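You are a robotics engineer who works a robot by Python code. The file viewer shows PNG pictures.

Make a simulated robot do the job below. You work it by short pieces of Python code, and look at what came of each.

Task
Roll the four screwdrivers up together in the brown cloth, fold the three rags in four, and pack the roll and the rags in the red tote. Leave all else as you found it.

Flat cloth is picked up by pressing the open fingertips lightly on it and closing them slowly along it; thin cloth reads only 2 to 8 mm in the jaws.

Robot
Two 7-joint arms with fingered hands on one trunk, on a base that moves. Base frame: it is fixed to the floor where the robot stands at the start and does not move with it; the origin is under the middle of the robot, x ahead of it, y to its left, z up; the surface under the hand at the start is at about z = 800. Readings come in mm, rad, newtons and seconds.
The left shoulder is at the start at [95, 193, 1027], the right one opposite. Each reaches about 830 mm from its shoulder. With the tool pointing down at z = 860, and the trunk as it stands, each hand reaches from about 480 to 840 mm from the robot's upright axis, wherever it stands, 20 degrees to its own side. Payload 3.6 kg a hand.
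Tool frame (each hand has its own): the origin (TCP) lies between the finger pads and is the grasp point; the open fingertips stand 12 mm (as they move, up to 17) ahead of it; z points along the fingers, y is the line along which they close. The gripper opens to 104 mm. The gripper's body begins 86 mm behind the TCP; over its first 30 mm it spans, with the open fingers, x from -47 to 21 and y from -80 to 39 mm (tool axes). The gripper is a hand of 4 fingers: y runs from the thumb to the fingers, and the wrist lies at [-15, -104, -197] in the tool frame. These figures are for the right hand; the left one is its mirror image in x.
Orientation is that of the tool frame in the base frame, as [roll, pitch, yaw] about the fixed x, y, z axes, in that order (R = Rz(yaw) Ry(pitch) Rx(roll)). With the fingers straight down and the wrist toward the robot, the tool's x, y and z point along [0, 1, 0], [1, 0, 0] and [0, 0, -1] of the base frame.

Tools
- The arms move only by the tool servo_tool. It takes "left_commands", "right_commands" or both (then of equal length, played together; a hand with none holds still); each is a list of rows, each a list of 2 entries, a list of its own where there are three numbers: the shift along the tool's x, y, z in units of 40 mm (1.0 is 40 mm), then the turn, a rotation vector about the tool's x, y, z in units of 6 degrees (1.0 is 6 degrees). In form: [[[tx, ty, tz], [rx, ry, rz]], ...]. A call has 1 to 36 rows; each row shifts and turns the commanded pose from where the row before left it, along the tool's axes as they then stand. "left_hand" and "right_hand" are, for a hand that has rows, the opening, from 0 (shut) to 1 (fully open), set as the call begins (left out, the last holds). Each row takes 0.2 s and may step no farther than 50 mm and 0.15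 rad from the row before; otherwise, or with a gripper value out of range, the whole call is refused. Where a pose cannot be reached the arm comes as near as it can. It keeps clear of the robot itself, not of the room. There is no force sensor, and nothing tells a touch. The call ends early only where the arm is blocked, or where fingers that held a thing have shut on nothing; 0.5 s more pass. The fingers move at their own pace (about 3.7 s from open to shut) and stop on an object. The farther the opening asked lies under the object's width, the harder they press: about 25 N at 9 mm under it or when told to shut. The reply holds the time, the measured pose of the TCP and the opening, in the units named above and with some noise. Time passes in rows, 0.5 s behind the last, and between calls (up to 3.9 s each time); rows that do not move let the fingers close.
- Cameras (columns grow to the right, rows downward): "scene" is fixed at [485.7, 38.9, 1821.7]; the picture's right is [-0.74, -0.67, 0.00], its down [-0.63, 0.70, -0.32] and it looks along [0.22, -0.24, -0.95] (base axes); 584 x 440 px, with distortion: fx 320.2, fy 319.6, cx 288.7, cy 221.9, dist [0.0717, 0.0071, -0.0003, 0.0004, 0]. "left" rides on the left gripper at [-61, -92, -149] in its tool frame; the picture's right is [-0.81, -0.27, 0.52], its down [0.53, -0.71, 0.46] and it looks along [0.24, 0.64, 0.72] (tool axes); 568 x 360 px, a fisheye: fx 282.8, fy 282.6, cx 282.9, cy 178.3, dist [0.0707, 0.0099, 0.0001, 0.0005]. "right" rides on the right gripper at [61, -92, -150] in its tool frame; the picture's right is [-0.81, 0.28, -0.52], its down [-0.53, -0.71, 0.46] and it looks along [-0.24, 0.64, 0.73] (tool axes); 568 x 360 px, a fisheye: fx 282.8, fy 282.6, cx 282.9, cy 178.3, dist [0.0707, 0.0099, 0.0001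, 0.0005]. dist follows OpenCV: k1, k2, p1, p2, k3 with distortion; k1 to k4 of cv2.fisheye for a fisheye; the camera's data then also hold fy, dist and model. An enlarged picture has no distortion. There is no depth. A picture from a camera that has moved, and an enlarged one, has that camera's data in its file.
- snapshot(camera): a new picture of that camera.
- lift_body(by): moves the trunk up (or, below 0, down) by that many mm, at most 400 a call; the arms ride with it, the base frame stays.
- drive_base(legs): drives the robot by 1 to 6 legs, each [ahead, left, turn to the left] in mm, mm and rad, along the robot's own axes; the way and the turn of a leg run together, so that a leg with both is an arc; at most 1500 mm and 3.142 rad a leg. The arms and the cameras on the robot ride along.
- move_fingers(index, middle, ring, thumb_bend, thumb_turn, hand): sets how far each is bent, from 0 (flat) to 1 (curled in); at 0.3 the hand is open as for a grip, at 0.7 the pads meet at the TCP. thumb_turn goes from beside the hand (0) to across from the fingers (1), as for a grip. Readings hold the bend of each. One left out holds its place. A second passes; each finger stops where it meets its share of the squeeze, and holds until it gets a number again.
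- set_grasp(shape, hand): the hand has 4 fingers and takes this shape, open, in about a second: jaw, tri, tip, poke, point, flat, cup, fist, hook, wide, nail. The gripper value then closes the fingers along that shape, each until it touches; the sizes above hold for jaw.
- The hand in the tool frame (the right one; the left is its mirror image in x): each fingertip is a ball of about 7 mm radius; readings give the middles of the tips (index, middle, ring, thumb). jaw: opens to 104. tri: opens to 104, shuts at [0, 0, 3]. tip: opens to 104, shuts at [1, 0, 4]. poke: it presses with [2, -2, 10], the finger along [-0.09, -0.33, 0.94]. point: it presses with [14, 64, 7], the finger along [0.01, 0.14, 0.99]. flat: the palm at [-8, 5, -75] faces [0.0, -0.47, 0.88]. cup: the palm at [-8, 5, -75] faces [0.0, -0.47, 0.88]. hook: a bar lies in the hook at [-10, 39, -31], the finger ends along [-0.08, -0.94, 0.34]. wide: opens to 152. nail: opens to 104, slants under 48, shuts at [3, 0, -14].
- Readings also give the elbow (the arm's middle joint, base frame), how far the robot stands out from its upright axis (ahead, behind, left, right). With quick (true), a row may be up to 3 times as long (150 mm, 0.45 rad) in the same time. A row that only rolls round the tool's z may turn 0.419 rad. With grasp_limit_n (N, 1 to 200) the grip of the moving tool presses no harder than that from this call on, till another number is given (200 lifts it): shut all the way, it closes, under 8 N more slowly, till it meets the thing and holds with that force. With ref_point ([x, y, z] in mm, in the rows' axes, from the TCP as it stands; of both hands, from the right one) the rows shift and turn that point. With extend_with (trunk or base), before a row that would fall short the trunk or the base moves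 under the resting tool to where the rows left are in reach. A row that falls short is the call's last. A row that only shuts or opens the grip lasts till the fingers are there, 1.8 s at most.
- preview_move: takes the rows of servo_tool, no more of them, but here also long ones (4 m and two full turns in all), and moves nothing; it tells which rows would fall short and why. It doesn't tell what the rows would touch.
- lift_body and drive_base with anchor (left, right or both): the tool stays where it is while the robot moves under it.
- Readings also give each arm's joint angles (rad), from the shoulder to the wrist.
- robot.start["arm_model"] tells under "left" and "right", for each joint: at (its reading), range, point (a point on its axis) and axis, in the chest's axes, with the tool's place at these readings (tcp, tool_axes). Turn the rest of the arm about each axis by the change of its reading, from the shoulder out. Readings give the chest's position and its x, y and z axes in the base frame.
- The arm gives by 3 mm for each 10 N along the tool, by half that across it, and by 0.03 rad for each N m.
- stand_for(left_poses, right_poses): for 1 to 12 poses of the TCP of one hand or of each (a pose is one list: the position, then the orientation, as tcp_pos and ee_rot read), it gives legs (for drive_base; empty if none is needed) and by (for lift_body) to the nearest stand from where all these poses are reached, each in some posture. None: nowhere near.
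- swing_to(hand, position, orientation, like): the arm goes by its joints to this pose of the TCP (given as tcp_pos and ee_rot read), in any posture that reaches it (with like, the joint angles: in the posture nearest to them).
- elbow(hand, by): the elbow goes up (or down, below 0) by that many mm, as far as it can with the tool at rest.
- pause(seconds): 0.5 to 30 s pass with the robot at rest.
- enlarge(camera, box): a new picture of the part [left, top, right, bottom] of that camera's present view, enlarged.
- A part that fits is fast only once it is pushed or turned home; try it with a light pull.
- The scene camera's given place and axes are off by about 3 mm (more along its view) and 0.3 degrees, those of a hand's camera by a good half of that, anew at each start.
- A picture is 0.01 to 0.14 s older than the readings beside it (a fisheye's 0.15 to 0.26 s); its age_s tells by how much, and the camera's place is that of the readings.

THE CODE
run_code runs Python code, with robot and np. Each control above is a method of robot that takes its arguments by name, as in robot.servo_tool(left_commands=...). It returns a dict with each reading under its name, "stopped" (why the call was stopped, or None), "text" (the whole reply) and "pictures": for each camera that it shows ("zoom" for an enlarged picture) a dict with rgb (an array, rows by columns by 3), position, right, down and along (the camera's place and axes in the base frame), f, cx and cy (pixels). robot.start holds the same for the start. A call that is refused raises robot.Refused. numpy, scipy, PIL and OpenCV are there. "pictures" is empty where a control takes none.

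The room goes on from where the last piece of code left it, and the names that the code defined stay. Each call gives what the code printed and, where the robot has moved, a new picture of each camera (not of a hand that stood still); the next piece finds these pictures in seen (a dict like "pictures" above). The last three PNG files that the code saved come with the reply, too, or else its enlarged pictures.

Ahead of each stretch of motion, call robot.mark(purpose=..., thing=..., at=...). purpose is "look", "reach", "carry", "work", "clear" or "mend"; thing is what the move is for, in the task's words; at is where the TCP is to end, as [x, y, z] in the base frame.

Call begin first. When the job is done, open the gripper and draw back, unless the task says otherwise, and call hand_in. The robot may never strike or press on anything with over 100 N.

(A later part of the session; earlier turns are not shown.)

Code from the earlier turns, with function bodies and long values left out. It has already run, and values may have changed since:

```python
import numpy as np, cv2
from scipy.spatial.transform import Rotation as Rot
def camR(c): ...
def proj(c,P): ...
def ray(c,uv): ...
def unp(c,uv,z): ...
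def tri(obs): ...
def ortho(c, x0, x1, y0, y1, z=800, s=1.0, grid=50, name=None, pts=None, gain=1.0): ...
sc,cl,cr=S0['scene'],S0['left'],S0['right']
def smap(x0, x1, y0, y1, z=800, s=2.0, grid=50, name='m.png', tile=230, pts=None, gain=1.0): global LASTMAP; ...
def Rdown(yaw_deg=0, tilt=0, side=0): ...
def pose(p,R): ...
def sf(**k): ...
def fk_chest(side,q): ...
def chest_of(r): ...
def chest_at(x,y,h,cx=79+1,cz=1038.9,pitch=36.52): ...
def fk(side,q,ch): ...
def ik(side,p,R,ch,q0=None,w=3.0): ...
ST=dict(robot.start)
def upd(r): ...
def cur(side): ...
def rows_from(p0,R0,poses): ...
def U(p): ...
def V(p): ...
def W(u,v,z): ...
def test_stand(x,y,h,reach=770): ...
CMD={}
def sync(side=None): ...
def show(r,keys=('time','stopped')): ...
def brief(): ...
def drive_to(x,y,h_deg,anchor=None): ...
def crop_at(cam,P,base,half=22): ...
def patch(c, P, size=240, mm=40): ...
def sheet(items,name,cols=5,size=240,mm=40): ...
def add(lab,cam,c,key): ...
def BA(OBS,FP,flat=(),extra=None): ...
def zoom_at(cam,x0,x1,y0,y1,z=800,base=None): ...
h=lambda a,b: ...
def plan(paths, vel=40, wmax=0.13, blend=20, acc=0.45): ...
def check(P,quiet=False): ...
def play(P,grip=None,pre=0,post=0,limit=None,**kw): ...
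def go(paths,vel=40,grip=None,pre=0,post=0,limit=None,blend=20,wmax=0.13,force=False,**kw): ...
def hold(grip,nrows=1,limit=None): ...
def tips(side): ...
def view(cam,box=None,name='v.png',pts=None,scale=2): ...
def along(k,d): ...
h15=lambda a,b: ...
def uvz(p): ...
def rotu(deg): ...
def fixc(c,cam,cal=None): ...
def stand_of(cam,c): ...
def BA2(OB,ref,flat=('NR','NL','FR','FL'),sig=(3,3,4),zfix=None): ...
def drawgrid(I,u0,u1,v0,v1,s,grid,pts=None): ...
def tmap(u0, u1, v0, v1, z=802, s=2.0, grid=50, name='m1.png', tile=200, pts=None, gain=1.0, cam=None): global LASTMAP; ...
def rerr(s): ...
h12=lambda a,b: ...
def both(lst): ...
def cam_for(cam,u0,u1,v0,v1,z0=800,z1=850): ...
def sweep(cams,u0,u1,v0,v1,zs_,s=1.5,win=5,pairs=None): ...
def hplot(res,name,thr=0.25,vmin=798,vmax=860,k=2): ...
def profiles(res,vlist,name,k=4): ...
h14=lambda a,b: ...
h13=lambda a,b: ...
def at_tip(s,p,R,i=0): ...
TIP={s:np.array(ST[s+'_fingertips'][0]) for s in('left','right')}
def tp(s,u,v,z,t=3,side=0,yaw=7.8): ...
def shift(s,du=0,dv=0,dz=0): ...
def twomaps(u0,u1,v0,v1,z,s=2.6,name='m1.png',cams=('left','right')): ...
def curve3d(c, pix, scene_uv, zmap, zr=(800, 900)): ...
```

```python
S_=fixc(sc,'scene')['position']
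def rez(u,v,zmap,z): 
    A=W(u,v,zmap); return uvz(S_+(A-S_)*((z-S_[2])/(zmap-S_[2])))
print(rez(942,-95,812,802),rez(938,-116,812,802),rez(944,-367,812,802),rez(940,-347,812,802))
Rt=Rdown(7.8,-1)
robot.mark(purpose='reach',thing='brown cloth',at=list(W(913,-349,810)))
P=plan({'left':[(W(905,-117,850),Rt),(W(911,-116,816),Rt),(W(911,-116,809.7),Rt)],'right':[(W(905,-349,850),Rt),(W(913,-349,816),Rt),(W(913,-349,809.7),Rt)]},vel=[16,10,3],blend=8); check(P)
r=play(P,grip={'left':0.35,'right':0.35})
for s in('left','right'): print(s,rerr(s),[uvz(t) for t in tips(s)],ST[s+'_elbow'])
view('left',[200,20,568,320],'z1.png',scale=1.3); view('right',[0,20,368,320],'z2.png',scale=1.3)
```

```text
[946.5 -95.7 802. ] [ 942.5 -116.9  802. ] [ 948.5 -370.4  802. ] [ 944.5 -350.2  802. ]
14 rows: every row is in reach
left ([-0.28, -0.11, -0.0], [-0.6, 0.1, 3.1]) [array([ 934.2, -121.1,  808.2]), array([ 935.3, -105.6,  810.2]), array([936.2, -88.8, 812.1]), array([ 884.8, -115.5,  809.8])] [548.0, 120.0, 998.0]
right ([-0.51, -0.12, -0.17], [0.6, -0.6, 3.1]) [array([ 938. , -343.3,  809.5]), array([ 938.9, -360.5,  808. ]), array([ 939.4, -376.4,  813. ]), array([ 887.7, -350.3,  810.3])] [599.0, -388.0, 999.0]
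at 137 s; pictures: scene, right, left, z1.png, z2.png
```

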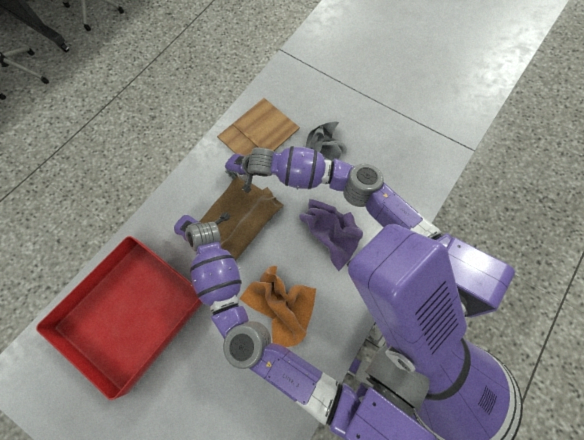

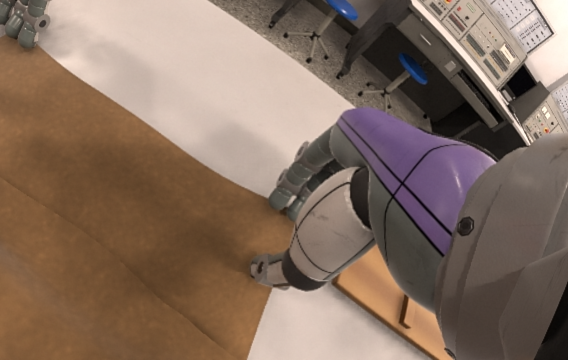

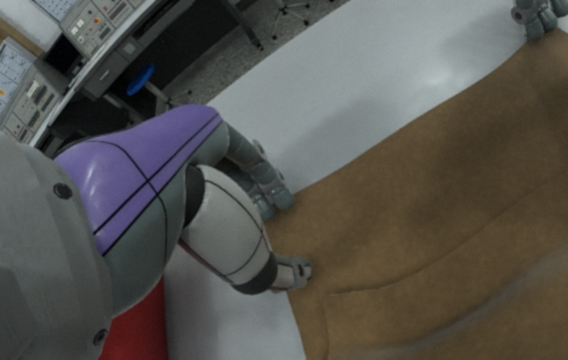

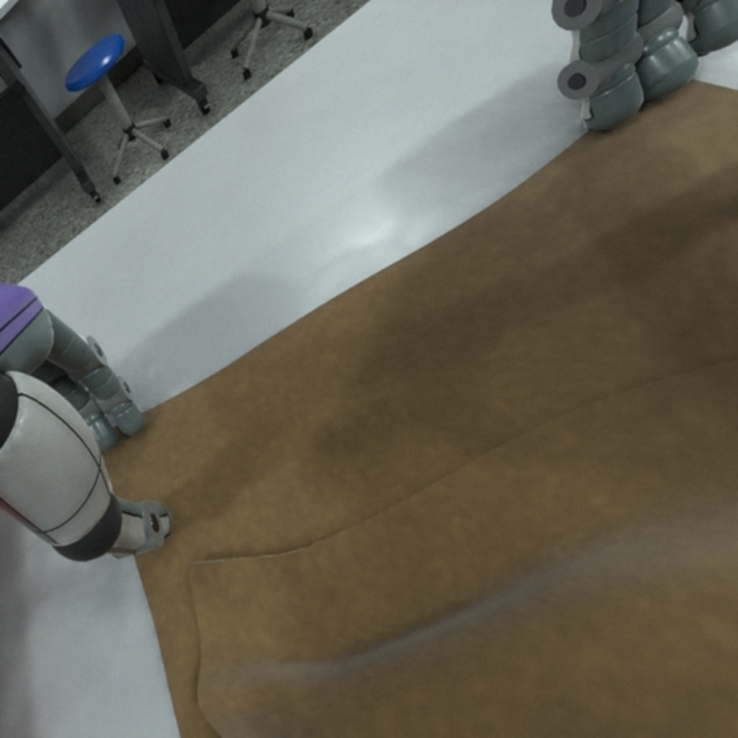

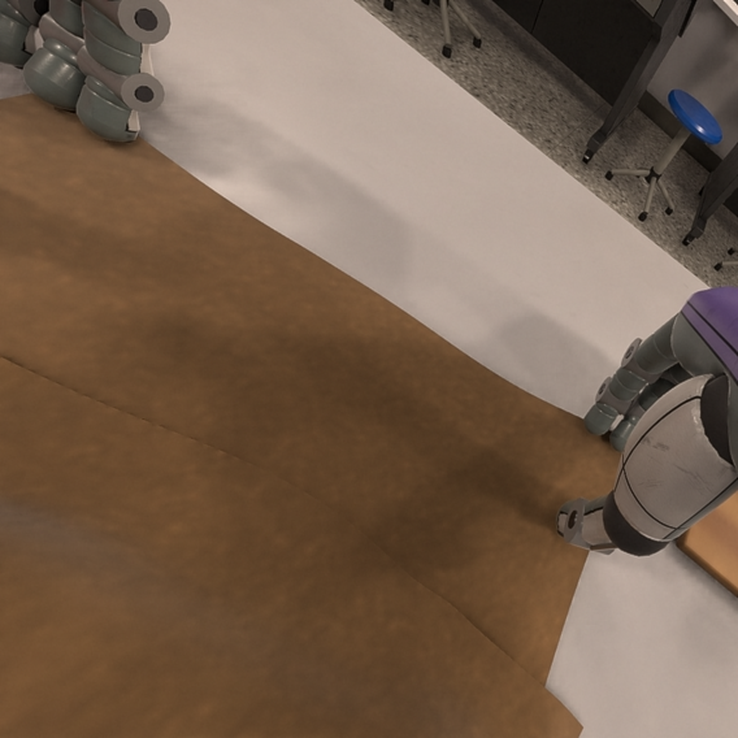

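```python
def level(s,target=1.1):
    T=tips(s); d=T[3,2]-min(T[0,2],T[1,2]); span=np.linalg.norm(T[3,:2]-T[:2,:2].mean(0))
    return float(np.clip(np.degrees((d-target)/span),-2.5,2.5))
def tilt_by(R,deg): return R@Rot.from_euler('x',-deg,degrees=True).as_matrix()
def pinch(sides,adv,rows=None,lift=2.0,limit=25,lev=True):
    P={}
    gap=max(ST[s+'_finger_gap'] for s in sides); k=rows or int(np.ceil(gap/28/0.2))+2
    for s in sides:
        p,R=CMD[s]; R2=tilt_by(R,level(s)) if lev else R; y=R[:,1].copy(); y[2]=0; y/=np.linalg.norm(y); a=adv[s] if isinstance(adv,dict) else adv
        P[s]=[(p+y*a*min(1,max(0,(i-0.5)/(k-3)))+[0,0,lift*max(0,(i-(k-4))/3)],R2) for i in range(k)]
    r=play(P,grip={s:0 for s in sides},limit=limit)
    for s in sides: print(s,'bend',ST[s+'_bend'],ST[s+'_fingertips'],rerr(s))
    return r
print(level('left'),level('right'))
robot.mark(purpose='work',thing='brown cloth',at=list(W(921,-349,812)))
r=pinch(('left','right'),8)
tmap(700,980,-430,-30,812,2.5,25,'m1.png'); view('left',[200,0,568,360],'z1.png',scale=1.3); view('right',[0,0,368,360],'z2.png',scale=1.3)
```

```text
0.5862569171670824 1.374397247540111
left bend [0.69, 0.71, 0.72, 0.7, 1.0] [[-5.6, 3.8, 5.2], [11.0, 0.4, 2.7], [27.2, 0.7, 0.7], [0.0, -8.9, 4.1]] ([0.19, -0.17, 0.11], [-0.6, -1.1, 1.9])
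right bend [0.69, 0.71, 0.72, 0.7, 1.0] [[5.7, 2.4, 4.1], [-8.7, 1.5, 4.7], [-27.4, 0.0, -0.2], [1.3, -8.4, 3.8]] ([0.17, -0.17, -0.18], [-0.4, -0.1, 1.9])
at 139 s; pictures: scene, right, left, m1.png, z1.png, z2.png
```

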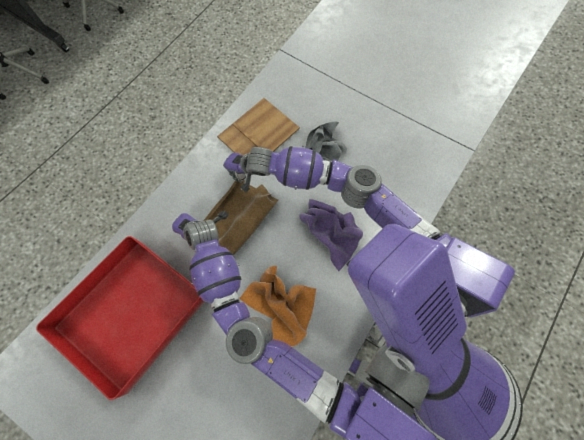

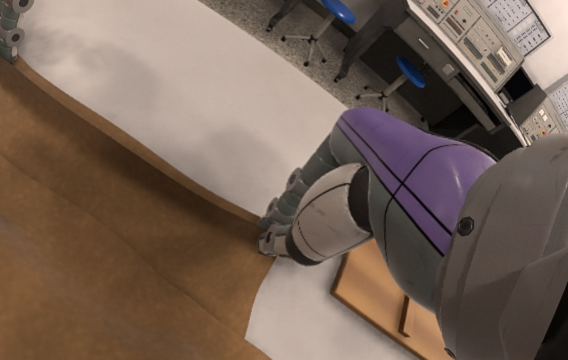

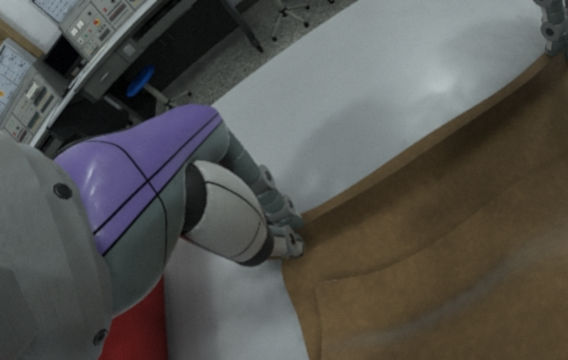

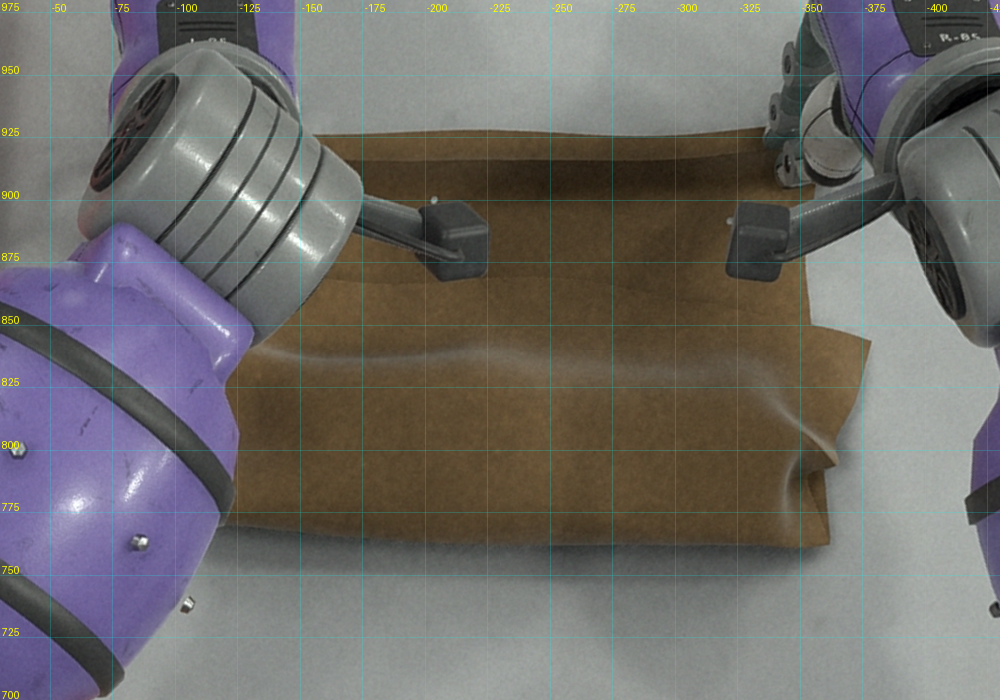

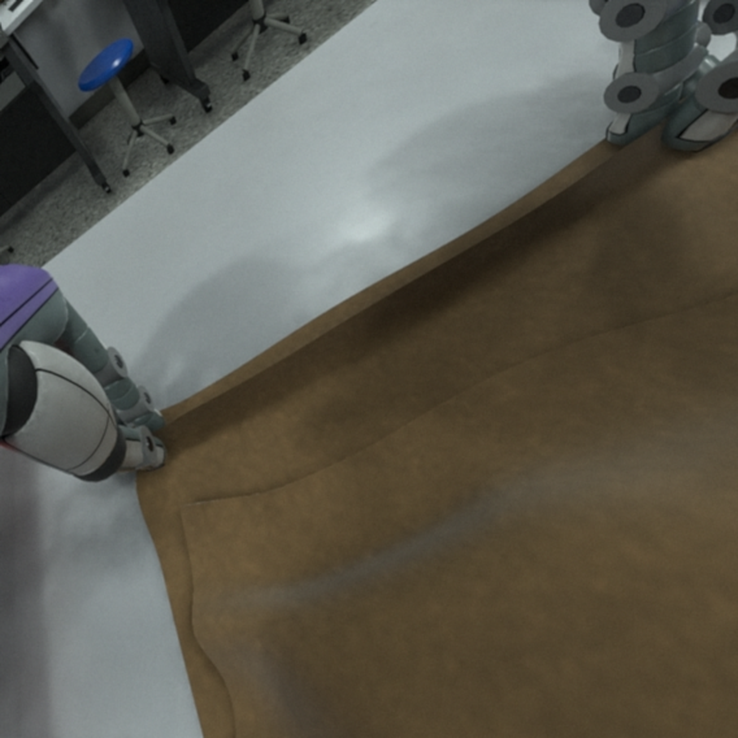

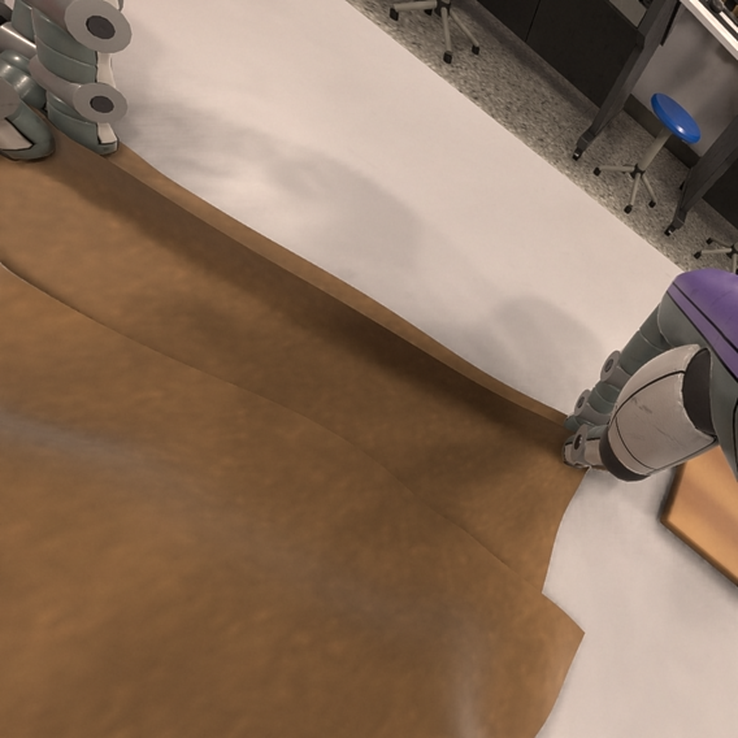

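```python
vL,vR=-116,-349
def both(lst,duL=0,duR=2,dv=0):
    return {'left':[(W(u+duL,vL-dv,z),Rdown(7.8,t)) for u,z,t in lst],'right':[(W(u+duR,vR+dv,z),Rdown(7.8,t)) for u,z,t in lst]}
r=go(both([(917,835,4),(903,868,10),(880,893,16)]),vel=12,blend=12)
for s in('left','right'): print(s,ST[s+'_bend'],ST[s+'_elbow'])
tmap(700,980,-430,-30,815,2.5,25,'m1.png'); view('left',[200,0,568,360],'z1.png',scale=1.3); view('right',[0,0,368,360],'z2.png',scale=1.3)
```

```text
9 rows: every row is in reach
left [0.69, 0.71, 0.72, 0.7, 1.0] [522.0, 194.0, 1014.0]
right [0.7, 0.71, 0.72, 0.7, 1.0] [573.0, -469.0, 1012.0]
at 142 s; pictures: scene, right, left, m1.png, z1.png, z2.png
```

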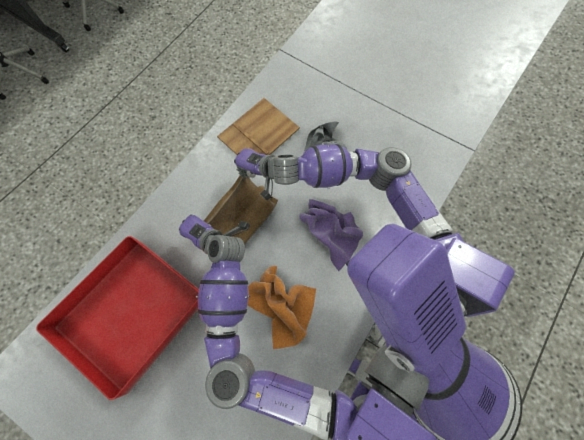

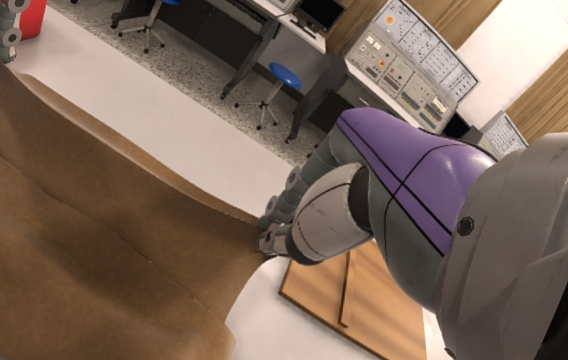

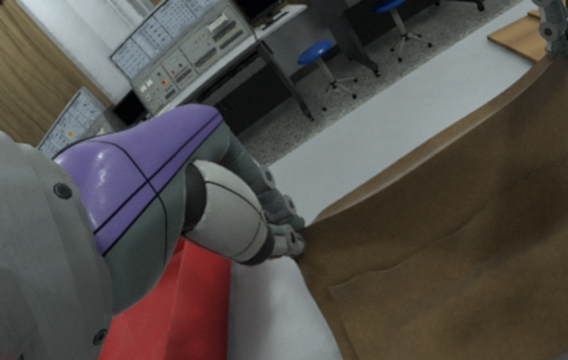

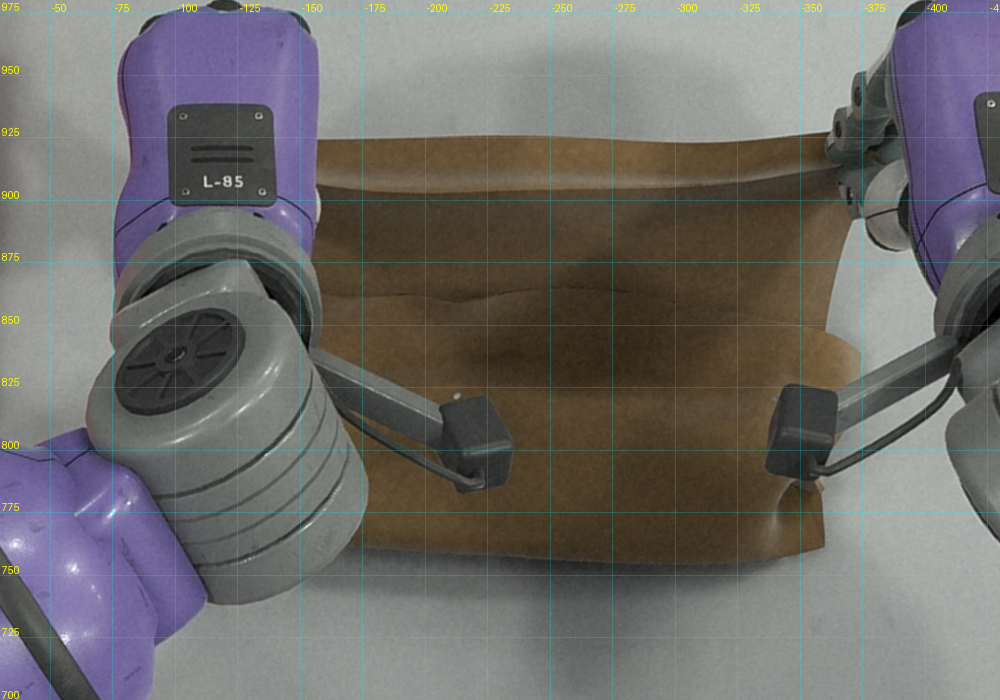

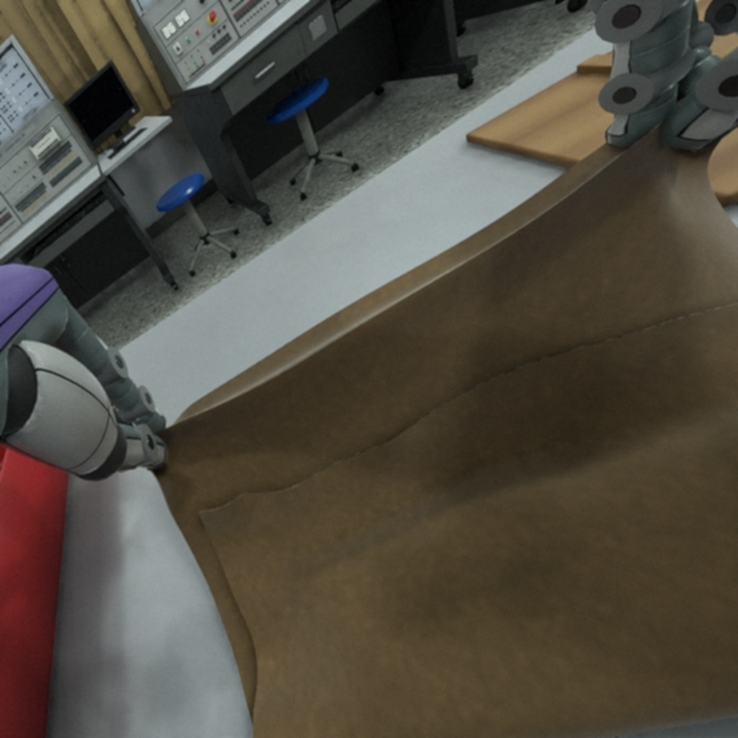

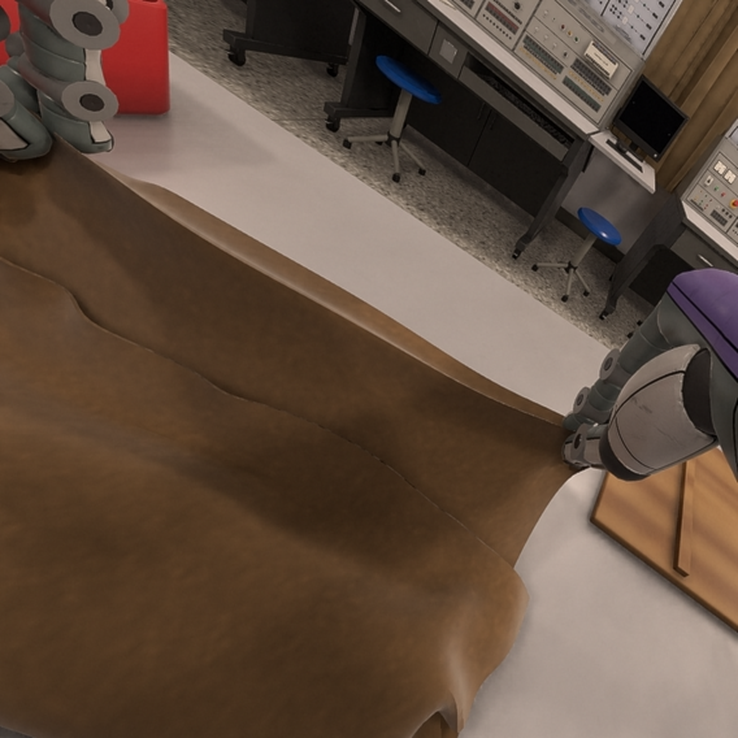

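```python
r=go(both([(878,918,18)]),vel=6)
for s in('left','right'): print(s,ST[s+'_bend'],ST[s+'_elbow'])
tmap(700,980,-430,-30,815,2.5,25,'m1.png'); view('left',[200,0,568,360],'z1.png',scale=1.3); view('right',[0,0,368,360],'z2.png',scale=1.3)
```

```text
5 rows: every row is in reach
left [0.69, 0.71, 0.72, 0.7, 1.0] [521.0, 198.0, 1027.0]
right [0.7, 0.71, 0.72, 0.7, 1.0] [571.0, -473.0, 1019.0]
at 144 s; pictures: scene, right, left, m1.png, z1.png, z2.png
```

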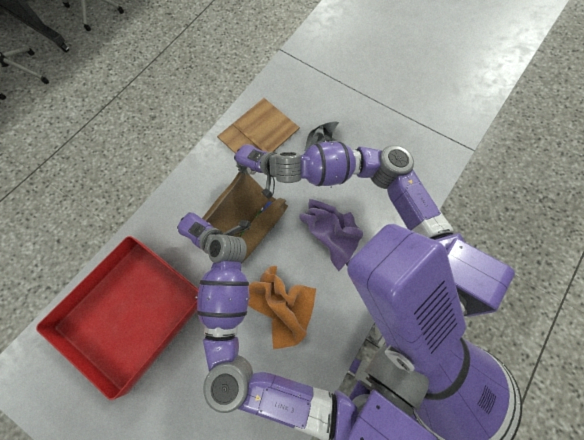

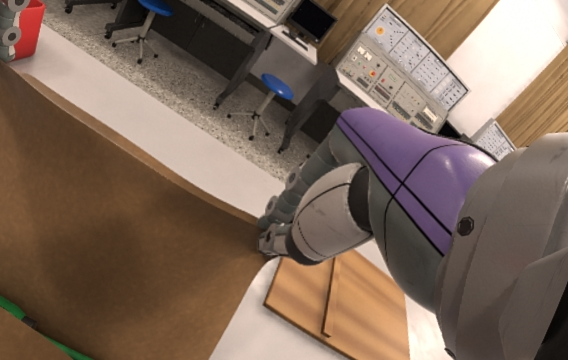

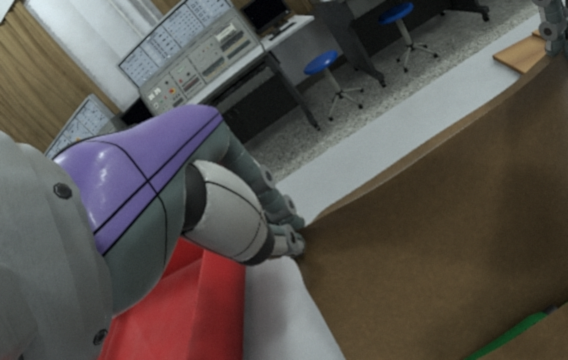

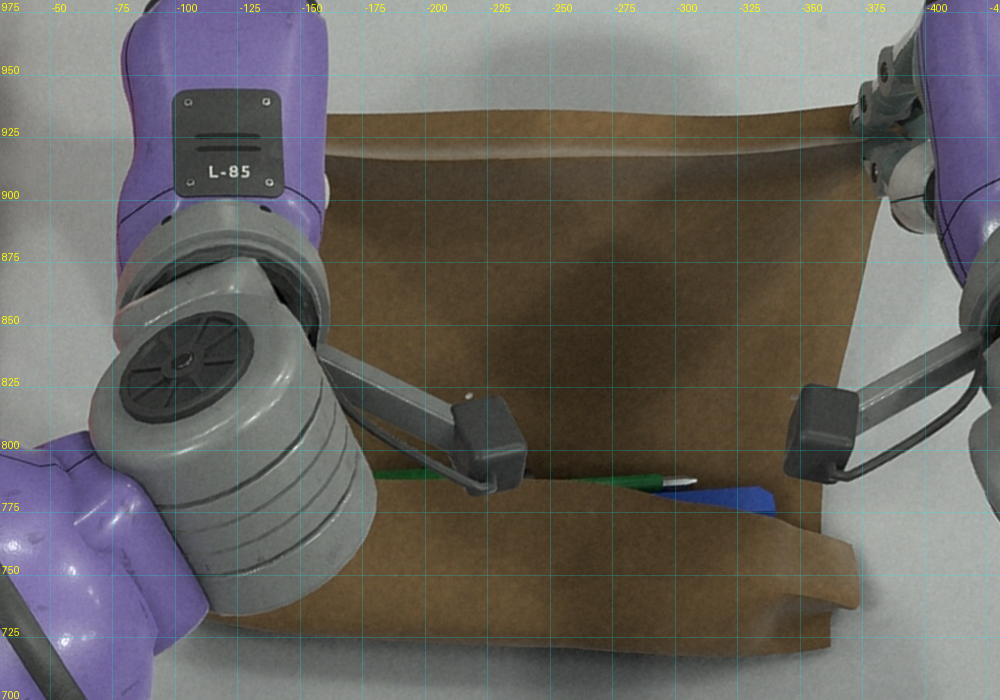

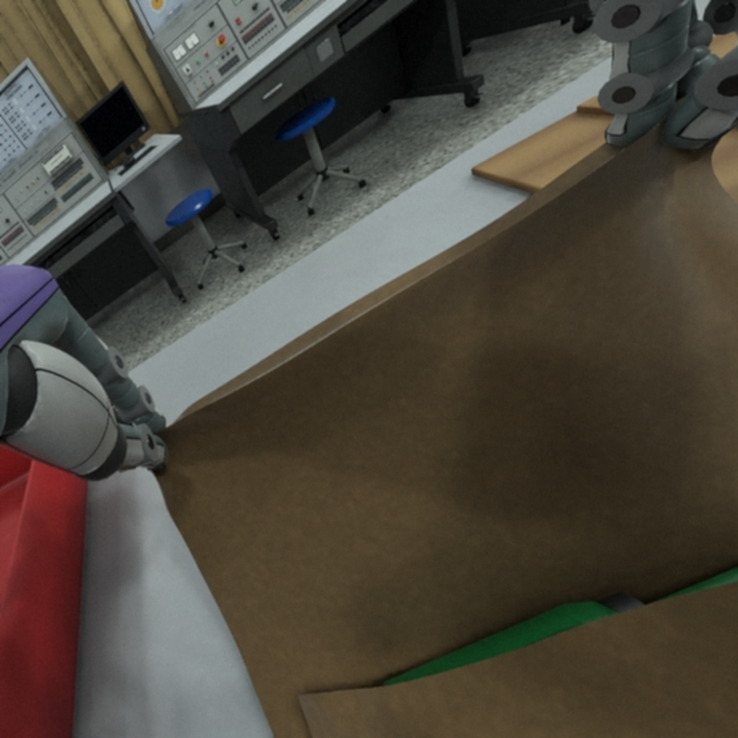

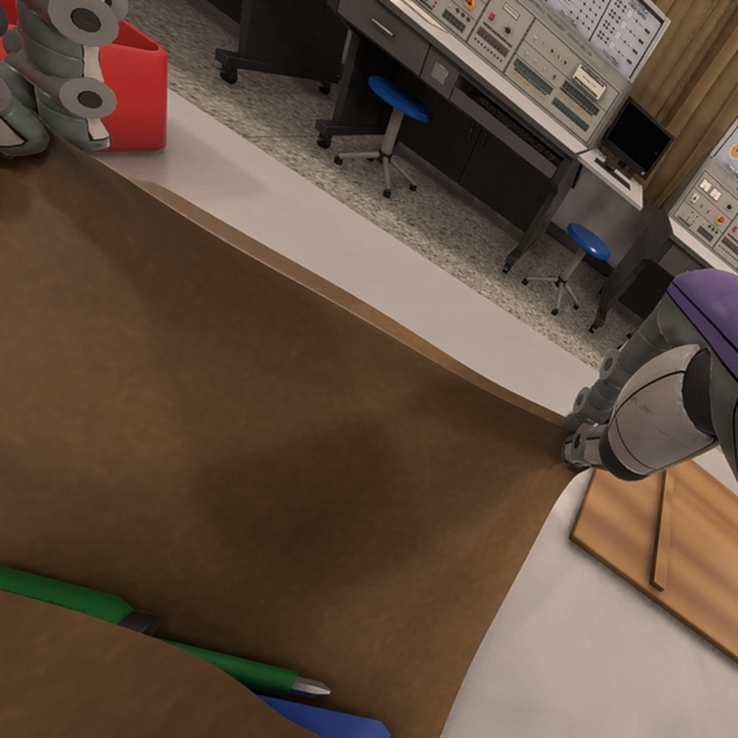

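```python
r=go(both([(835,936,20),(790,940,22),(745,925,24),(708,895,26),(688,858,28)]),vel=16,blend=14)
for s in('left','right'): print(s,ST[s+'_bend'],ST[s+'_elbow'])
tmap(620,900,-430,-30,820,2.5,25,'m1.png'); view('left',[200,0,568,360],'z1.png',scale=1.3); view('right',[0,0,368,360],'z2.png',scale=1.3)
```

```text
15 rows: every row is in reach
left [0.68, 0.71, 0.72, 0.7, 1.0] [476.0, 256.0, 980.0]
right [0.7, 0.71, 0.72, 0.7, 1.0] [484.0, -574.0, 982.0]
at 147 s; pictures: scene, right, left, m1.png, z1.png, z2.png
```

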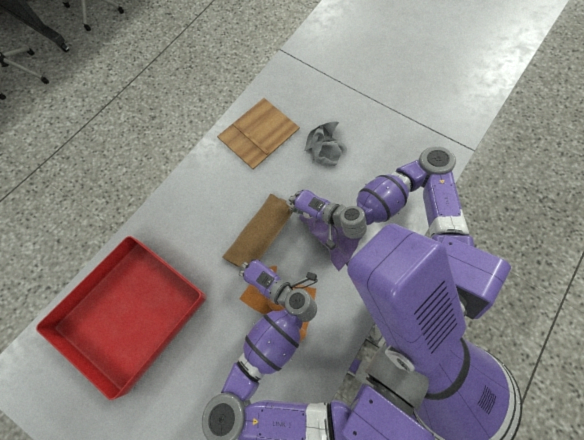

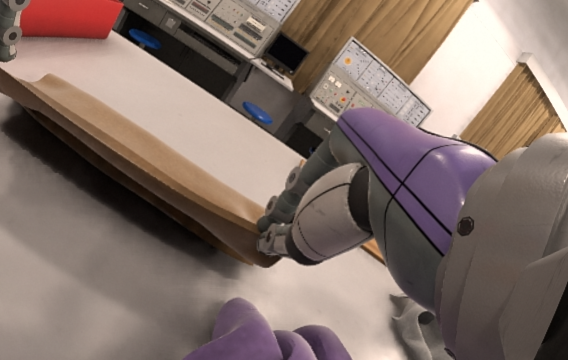

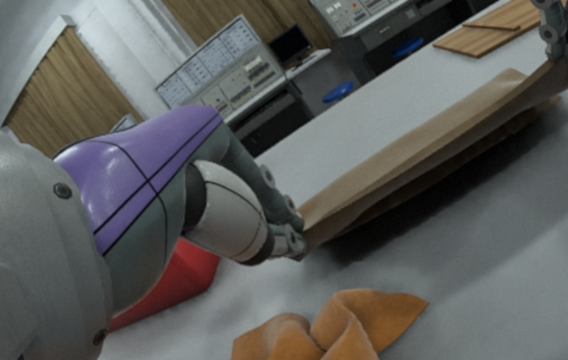

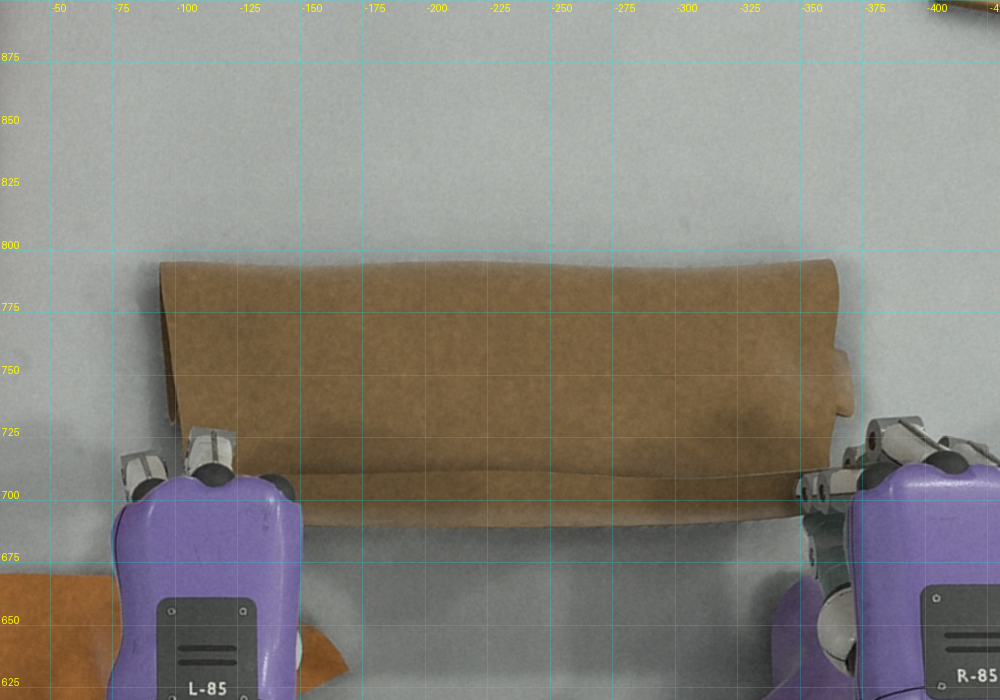

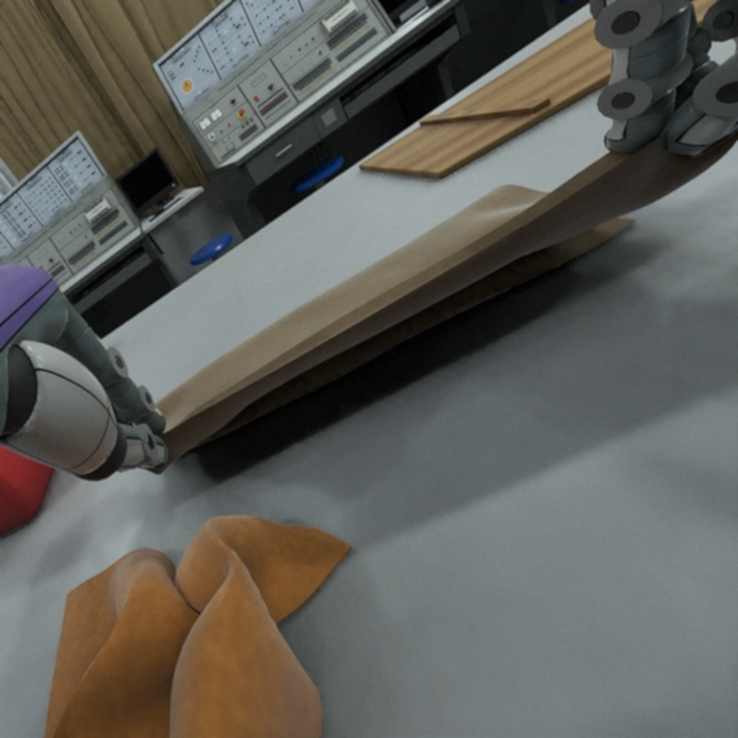

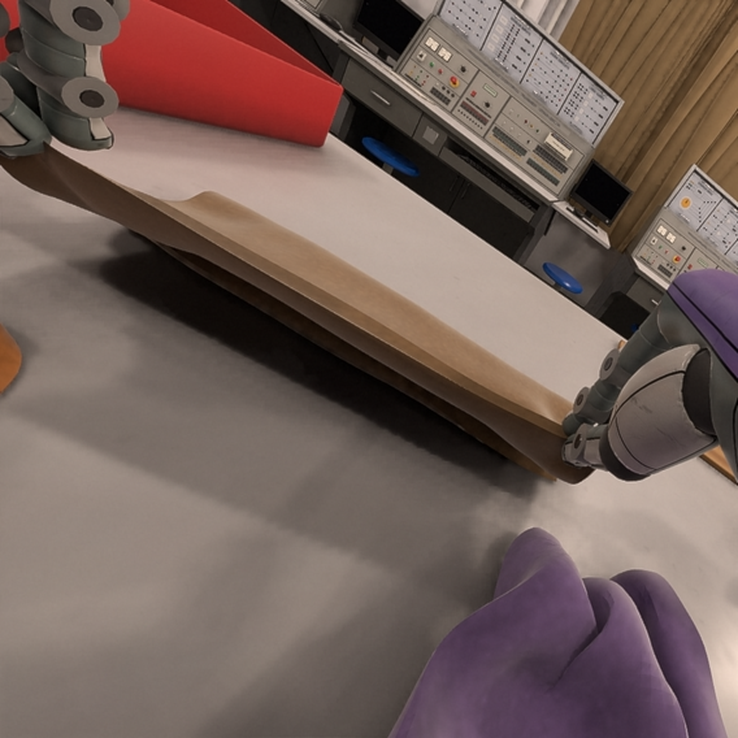

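```python
r=go(both([(685,836,30)]),vel=8)
robot.mark(purpose='clear',thing='brown cloth',at=list(W(720,vR,890)))
P=plan(both([(672,842,30),(668,862,26),(700,892,15)]),vel=[6,10,18],blend=8); check(P)
r=play(P,grip={'left':0.95,'right':0.95},pre=2)
tmap(620,900,-430,-30,815,2.5,25,'m1.png'); view('left',[200,0,568,360],'z1.png',scale=1.3); view('right',[0,0,368,360],'z2.png',scale=1.3)
```

```text
3 rows: every row is in reach
8 rows: every row is in reach
at 151 s; pictures: scene, right, left, m1.png, z1.png, z2.png
```

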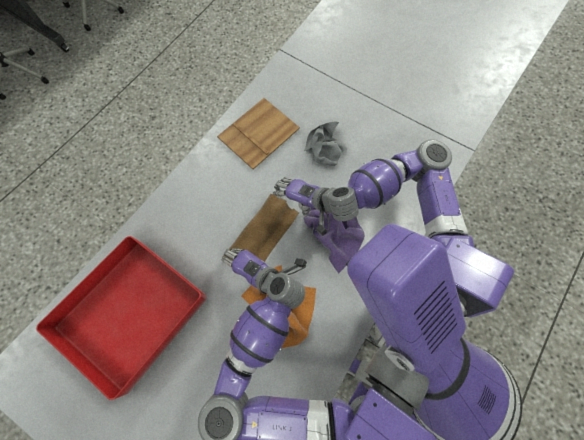

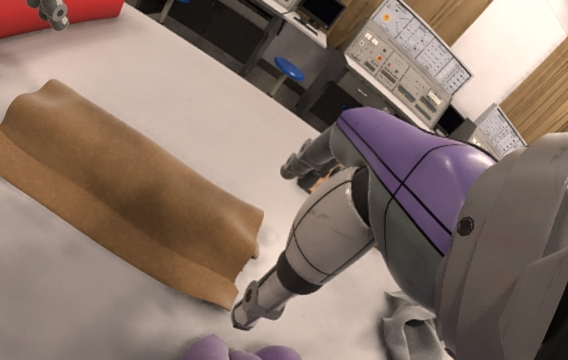

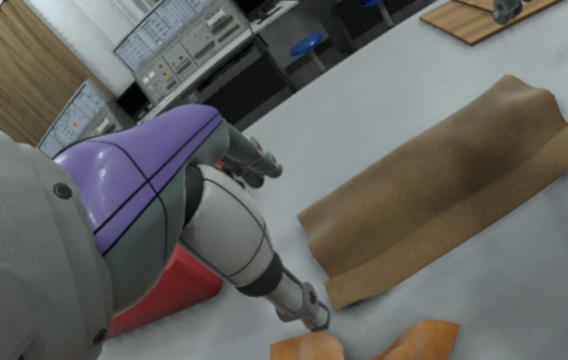

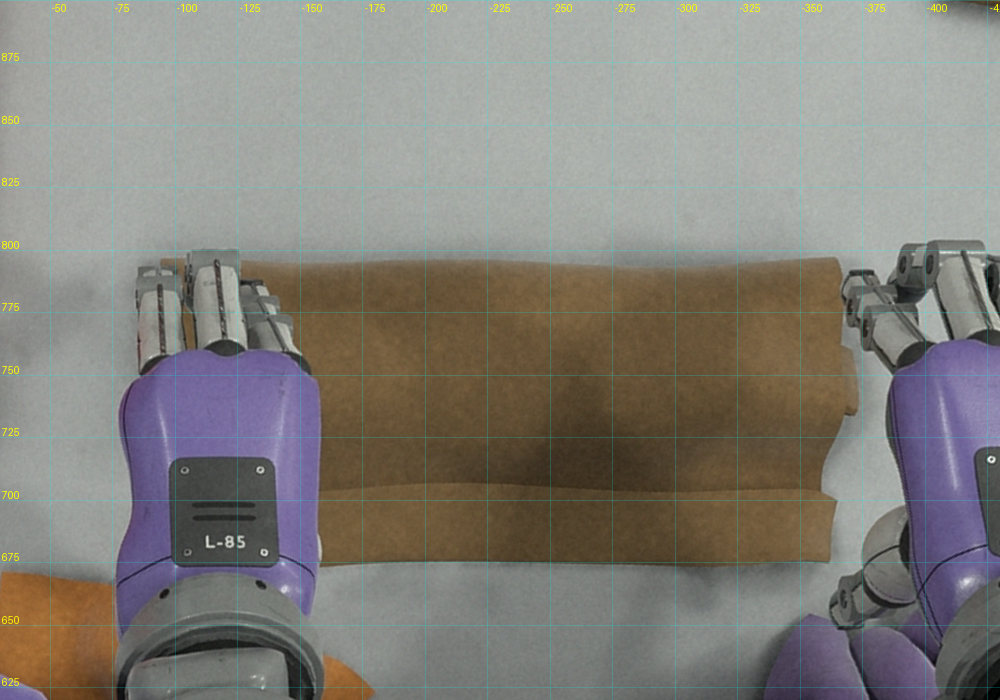

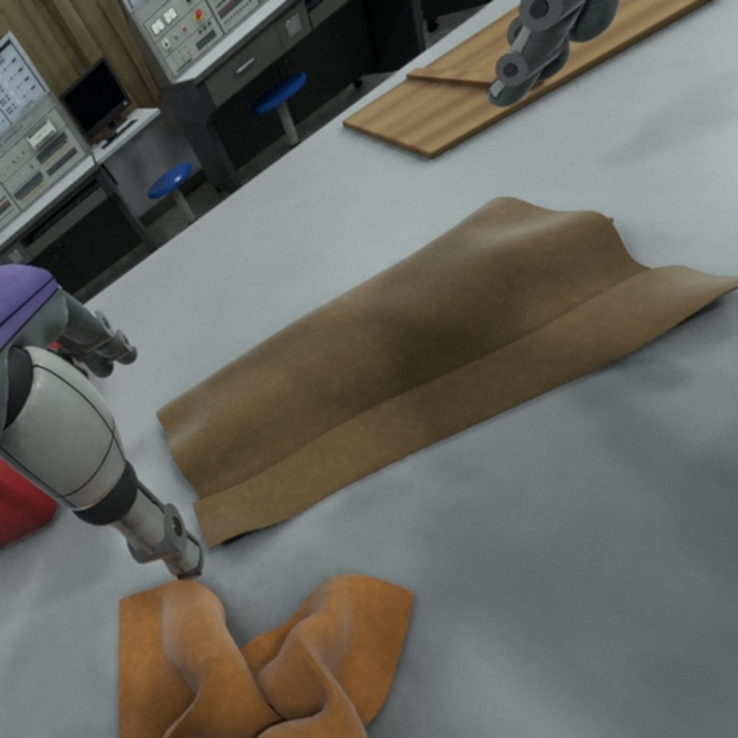

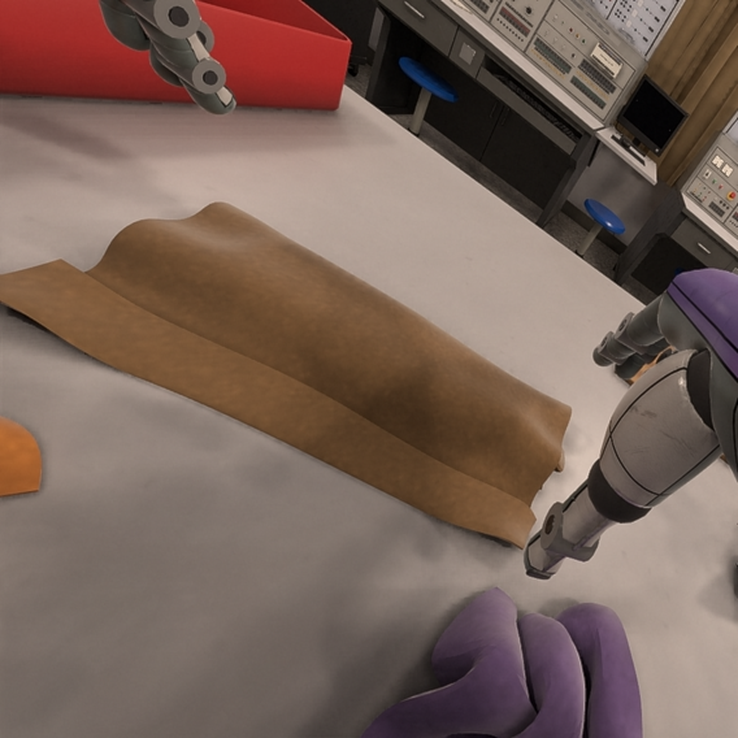

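```python
def grip2(u,z,t=0,vc=-232,half=66,lean=8,du=0):
    return {'left':(W(u+du,vc+half,z),Rdown(7.8,t,-lean)),'right':(W(u-du,vc-half,z),Rdown(7.8,t,lean))}
def seq(lst): return {s:[g[s] for g in lst] for s in('left','right')}
robot.mark(purpose='reach',thing='brown cloth roll',at=list(W(757,-298,817)))
r=go(seq([grip2(755,868,3),grip2(757,835,0),grip2(757,817.5,0)]),vel=[22,12,7],blend=10)
for s in('left','right'): print(s,rerr(s),[uvz(t) for t in tips(s)],ST[s+'_finger_gap'])
robot.mark(purpose='work',thing='brown cloth roll',at=list(W(880,-298,817)))
r=hold({'left':0.25,'right':0.25},1,limit=10); r=hold({'left':0.25,'right':0.25},3)
for s in('left','right'): print(s,rerr(s),[uvz(t) for t in tips(s)],ST[s+'_finger_gap'])
tmap(620,900,-430,-30,815,2.5,25,'m1.png'); view('left',[200,0,568,360],'z1.png',scale=1.3); view('right',[0,0,368,360],'z2.png',scale=1.3)
```

```text
10 rows: every row is in reach
left ([0.04, 0.09, 0.11], [-0.4, -0.1, 0.7]) [array([ 812. , -172. ,  814.6]), array([ 813.9, -155.3,  812.7]), array([ 814.4, -138. ,  814.9]), array([ 699.7, -166.6,  815.7])] 96.6
right ([-0.21, -0.09, 0.05], [0.2, -0.4, 1.1]) [array([ 811.9, -291.5,  815.7]), array([ 813. , -309. ,  812.9]), array([ 813.9, -326.1,  814.8]), array([ 700. , -296.9,  816.2])] 97.4
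left ([0.04, 0.09, 0.11], [-0.8, 0.1, 1.5]) [array([ 790.8, -172.8,  816. ]), array([ 791.4, -155.9,  813.7]), array([ 785.5, -137.9,  814.1]), array([ 718.9, -166. ,  815.4])] 55.4
right ([-0.33, -0.09, 0.05], [-0.1, -0.3, 3.0]) [array([ 785.5, -291.8,  817.6]), array([ 786.6, -309.1,  815. ]), array([ 783. , -326.2,  815.7]), array([ 714.5, -297.3,  818. ])] 54.8
at 157 s; pictures: scene, right, left, m1.png, z1.png, z2.png
```

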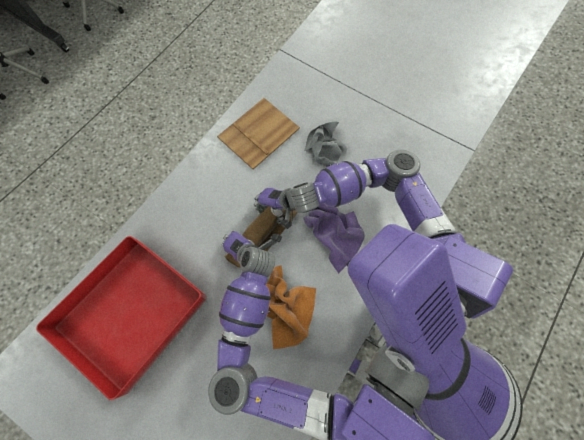

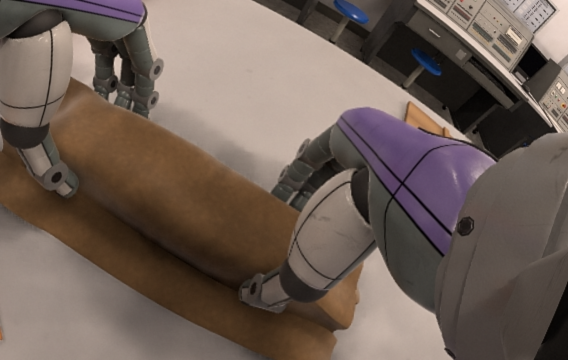

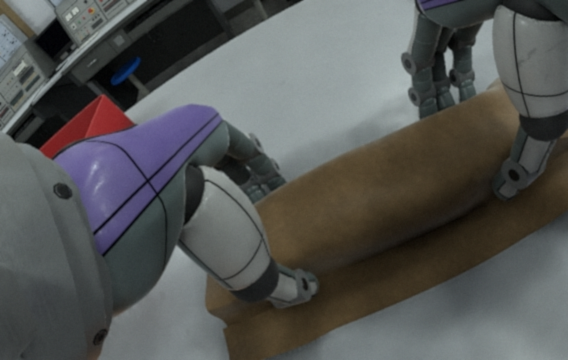

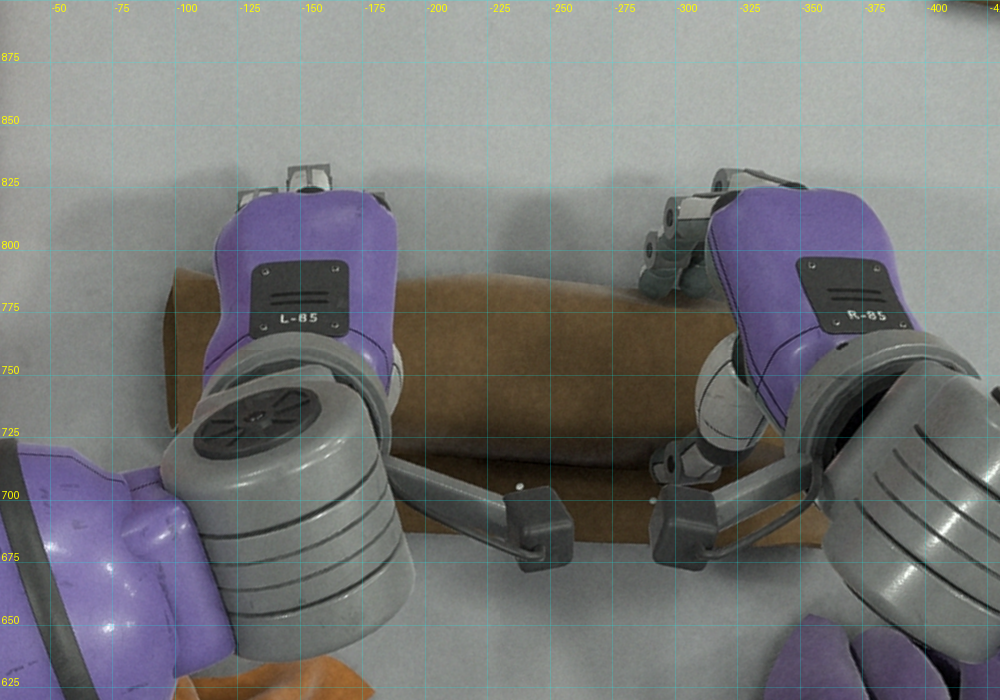

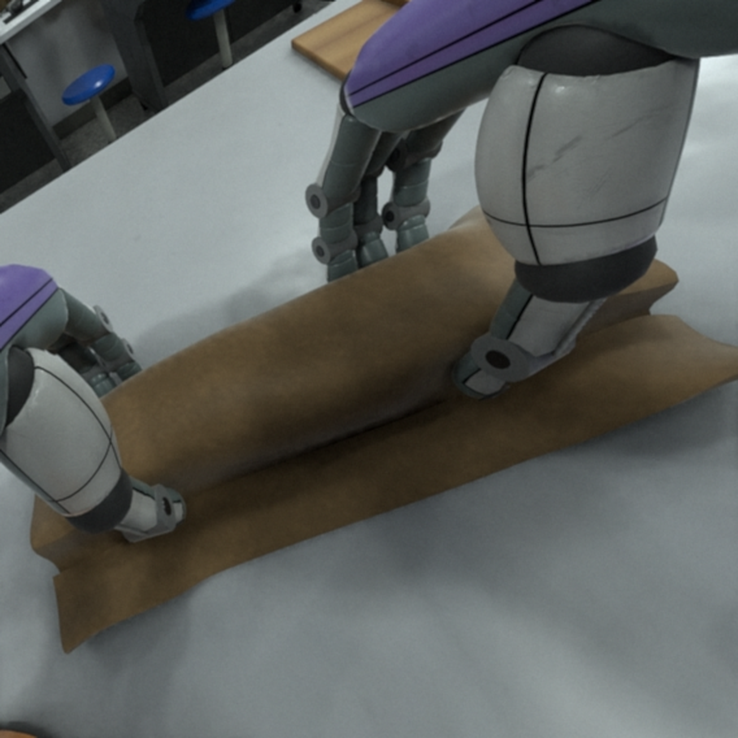

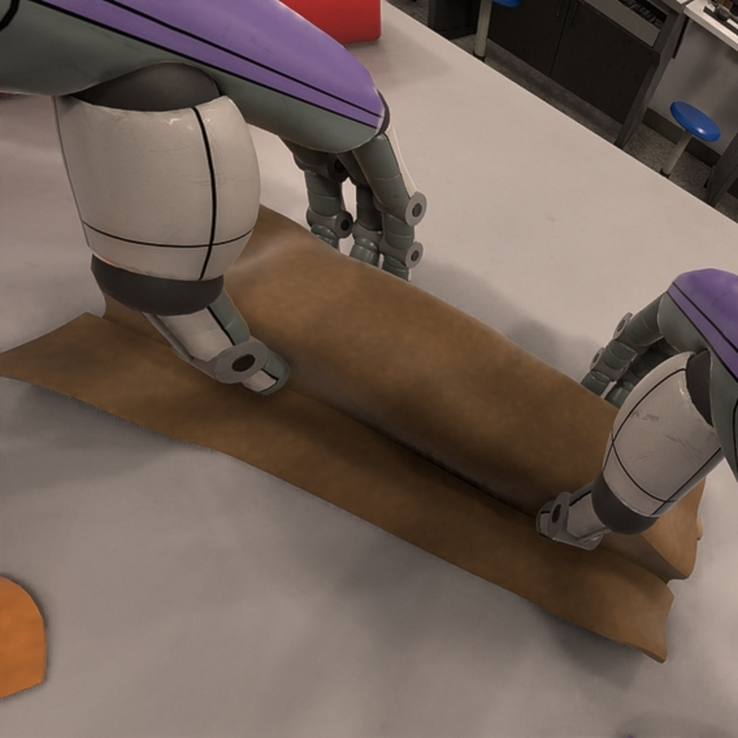

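```python
r=go(seq([grip2(760,842,0)]),vel=6)
for s in('left','right'): print(s,rerr(s),[uvz(t) for t in tips(s)],ST[s+'_finger_gap'])
view('left',[200,0,568,360],'z1.png',scale=1.3); view('right',[0,0,368,360],'z2.png',scale=1.3)
```

```text
5 rows: every row is in reach
STOPPED: stopped in row 5 (right hand): the held thing left the tool; the commanded pose is now the measured one
left ([0.0, 0.0, 0.0], [0.0, 0.0, 0.0]) [array([ 775.7, -172.1,  841.5]), array([ 777.6, -155.5,  839.1]), array([ 777.7, -139.4,  838.5]), array([ 749. , -166.7,  842.5])] 28.1
right ([0.0, 0.0, 0.0], [0.0, 0.0, 0.0]) [array([ 775.3, -291.3,  840.8]), array([ 776.7, -308.3,  838.1]), array([ 777.2, -325.9,  839. ]), array([ 742.2, -295.7,  841.3])] 22.9
at 159 s; pictures: scene, right, left, z1.png, z2.png
```

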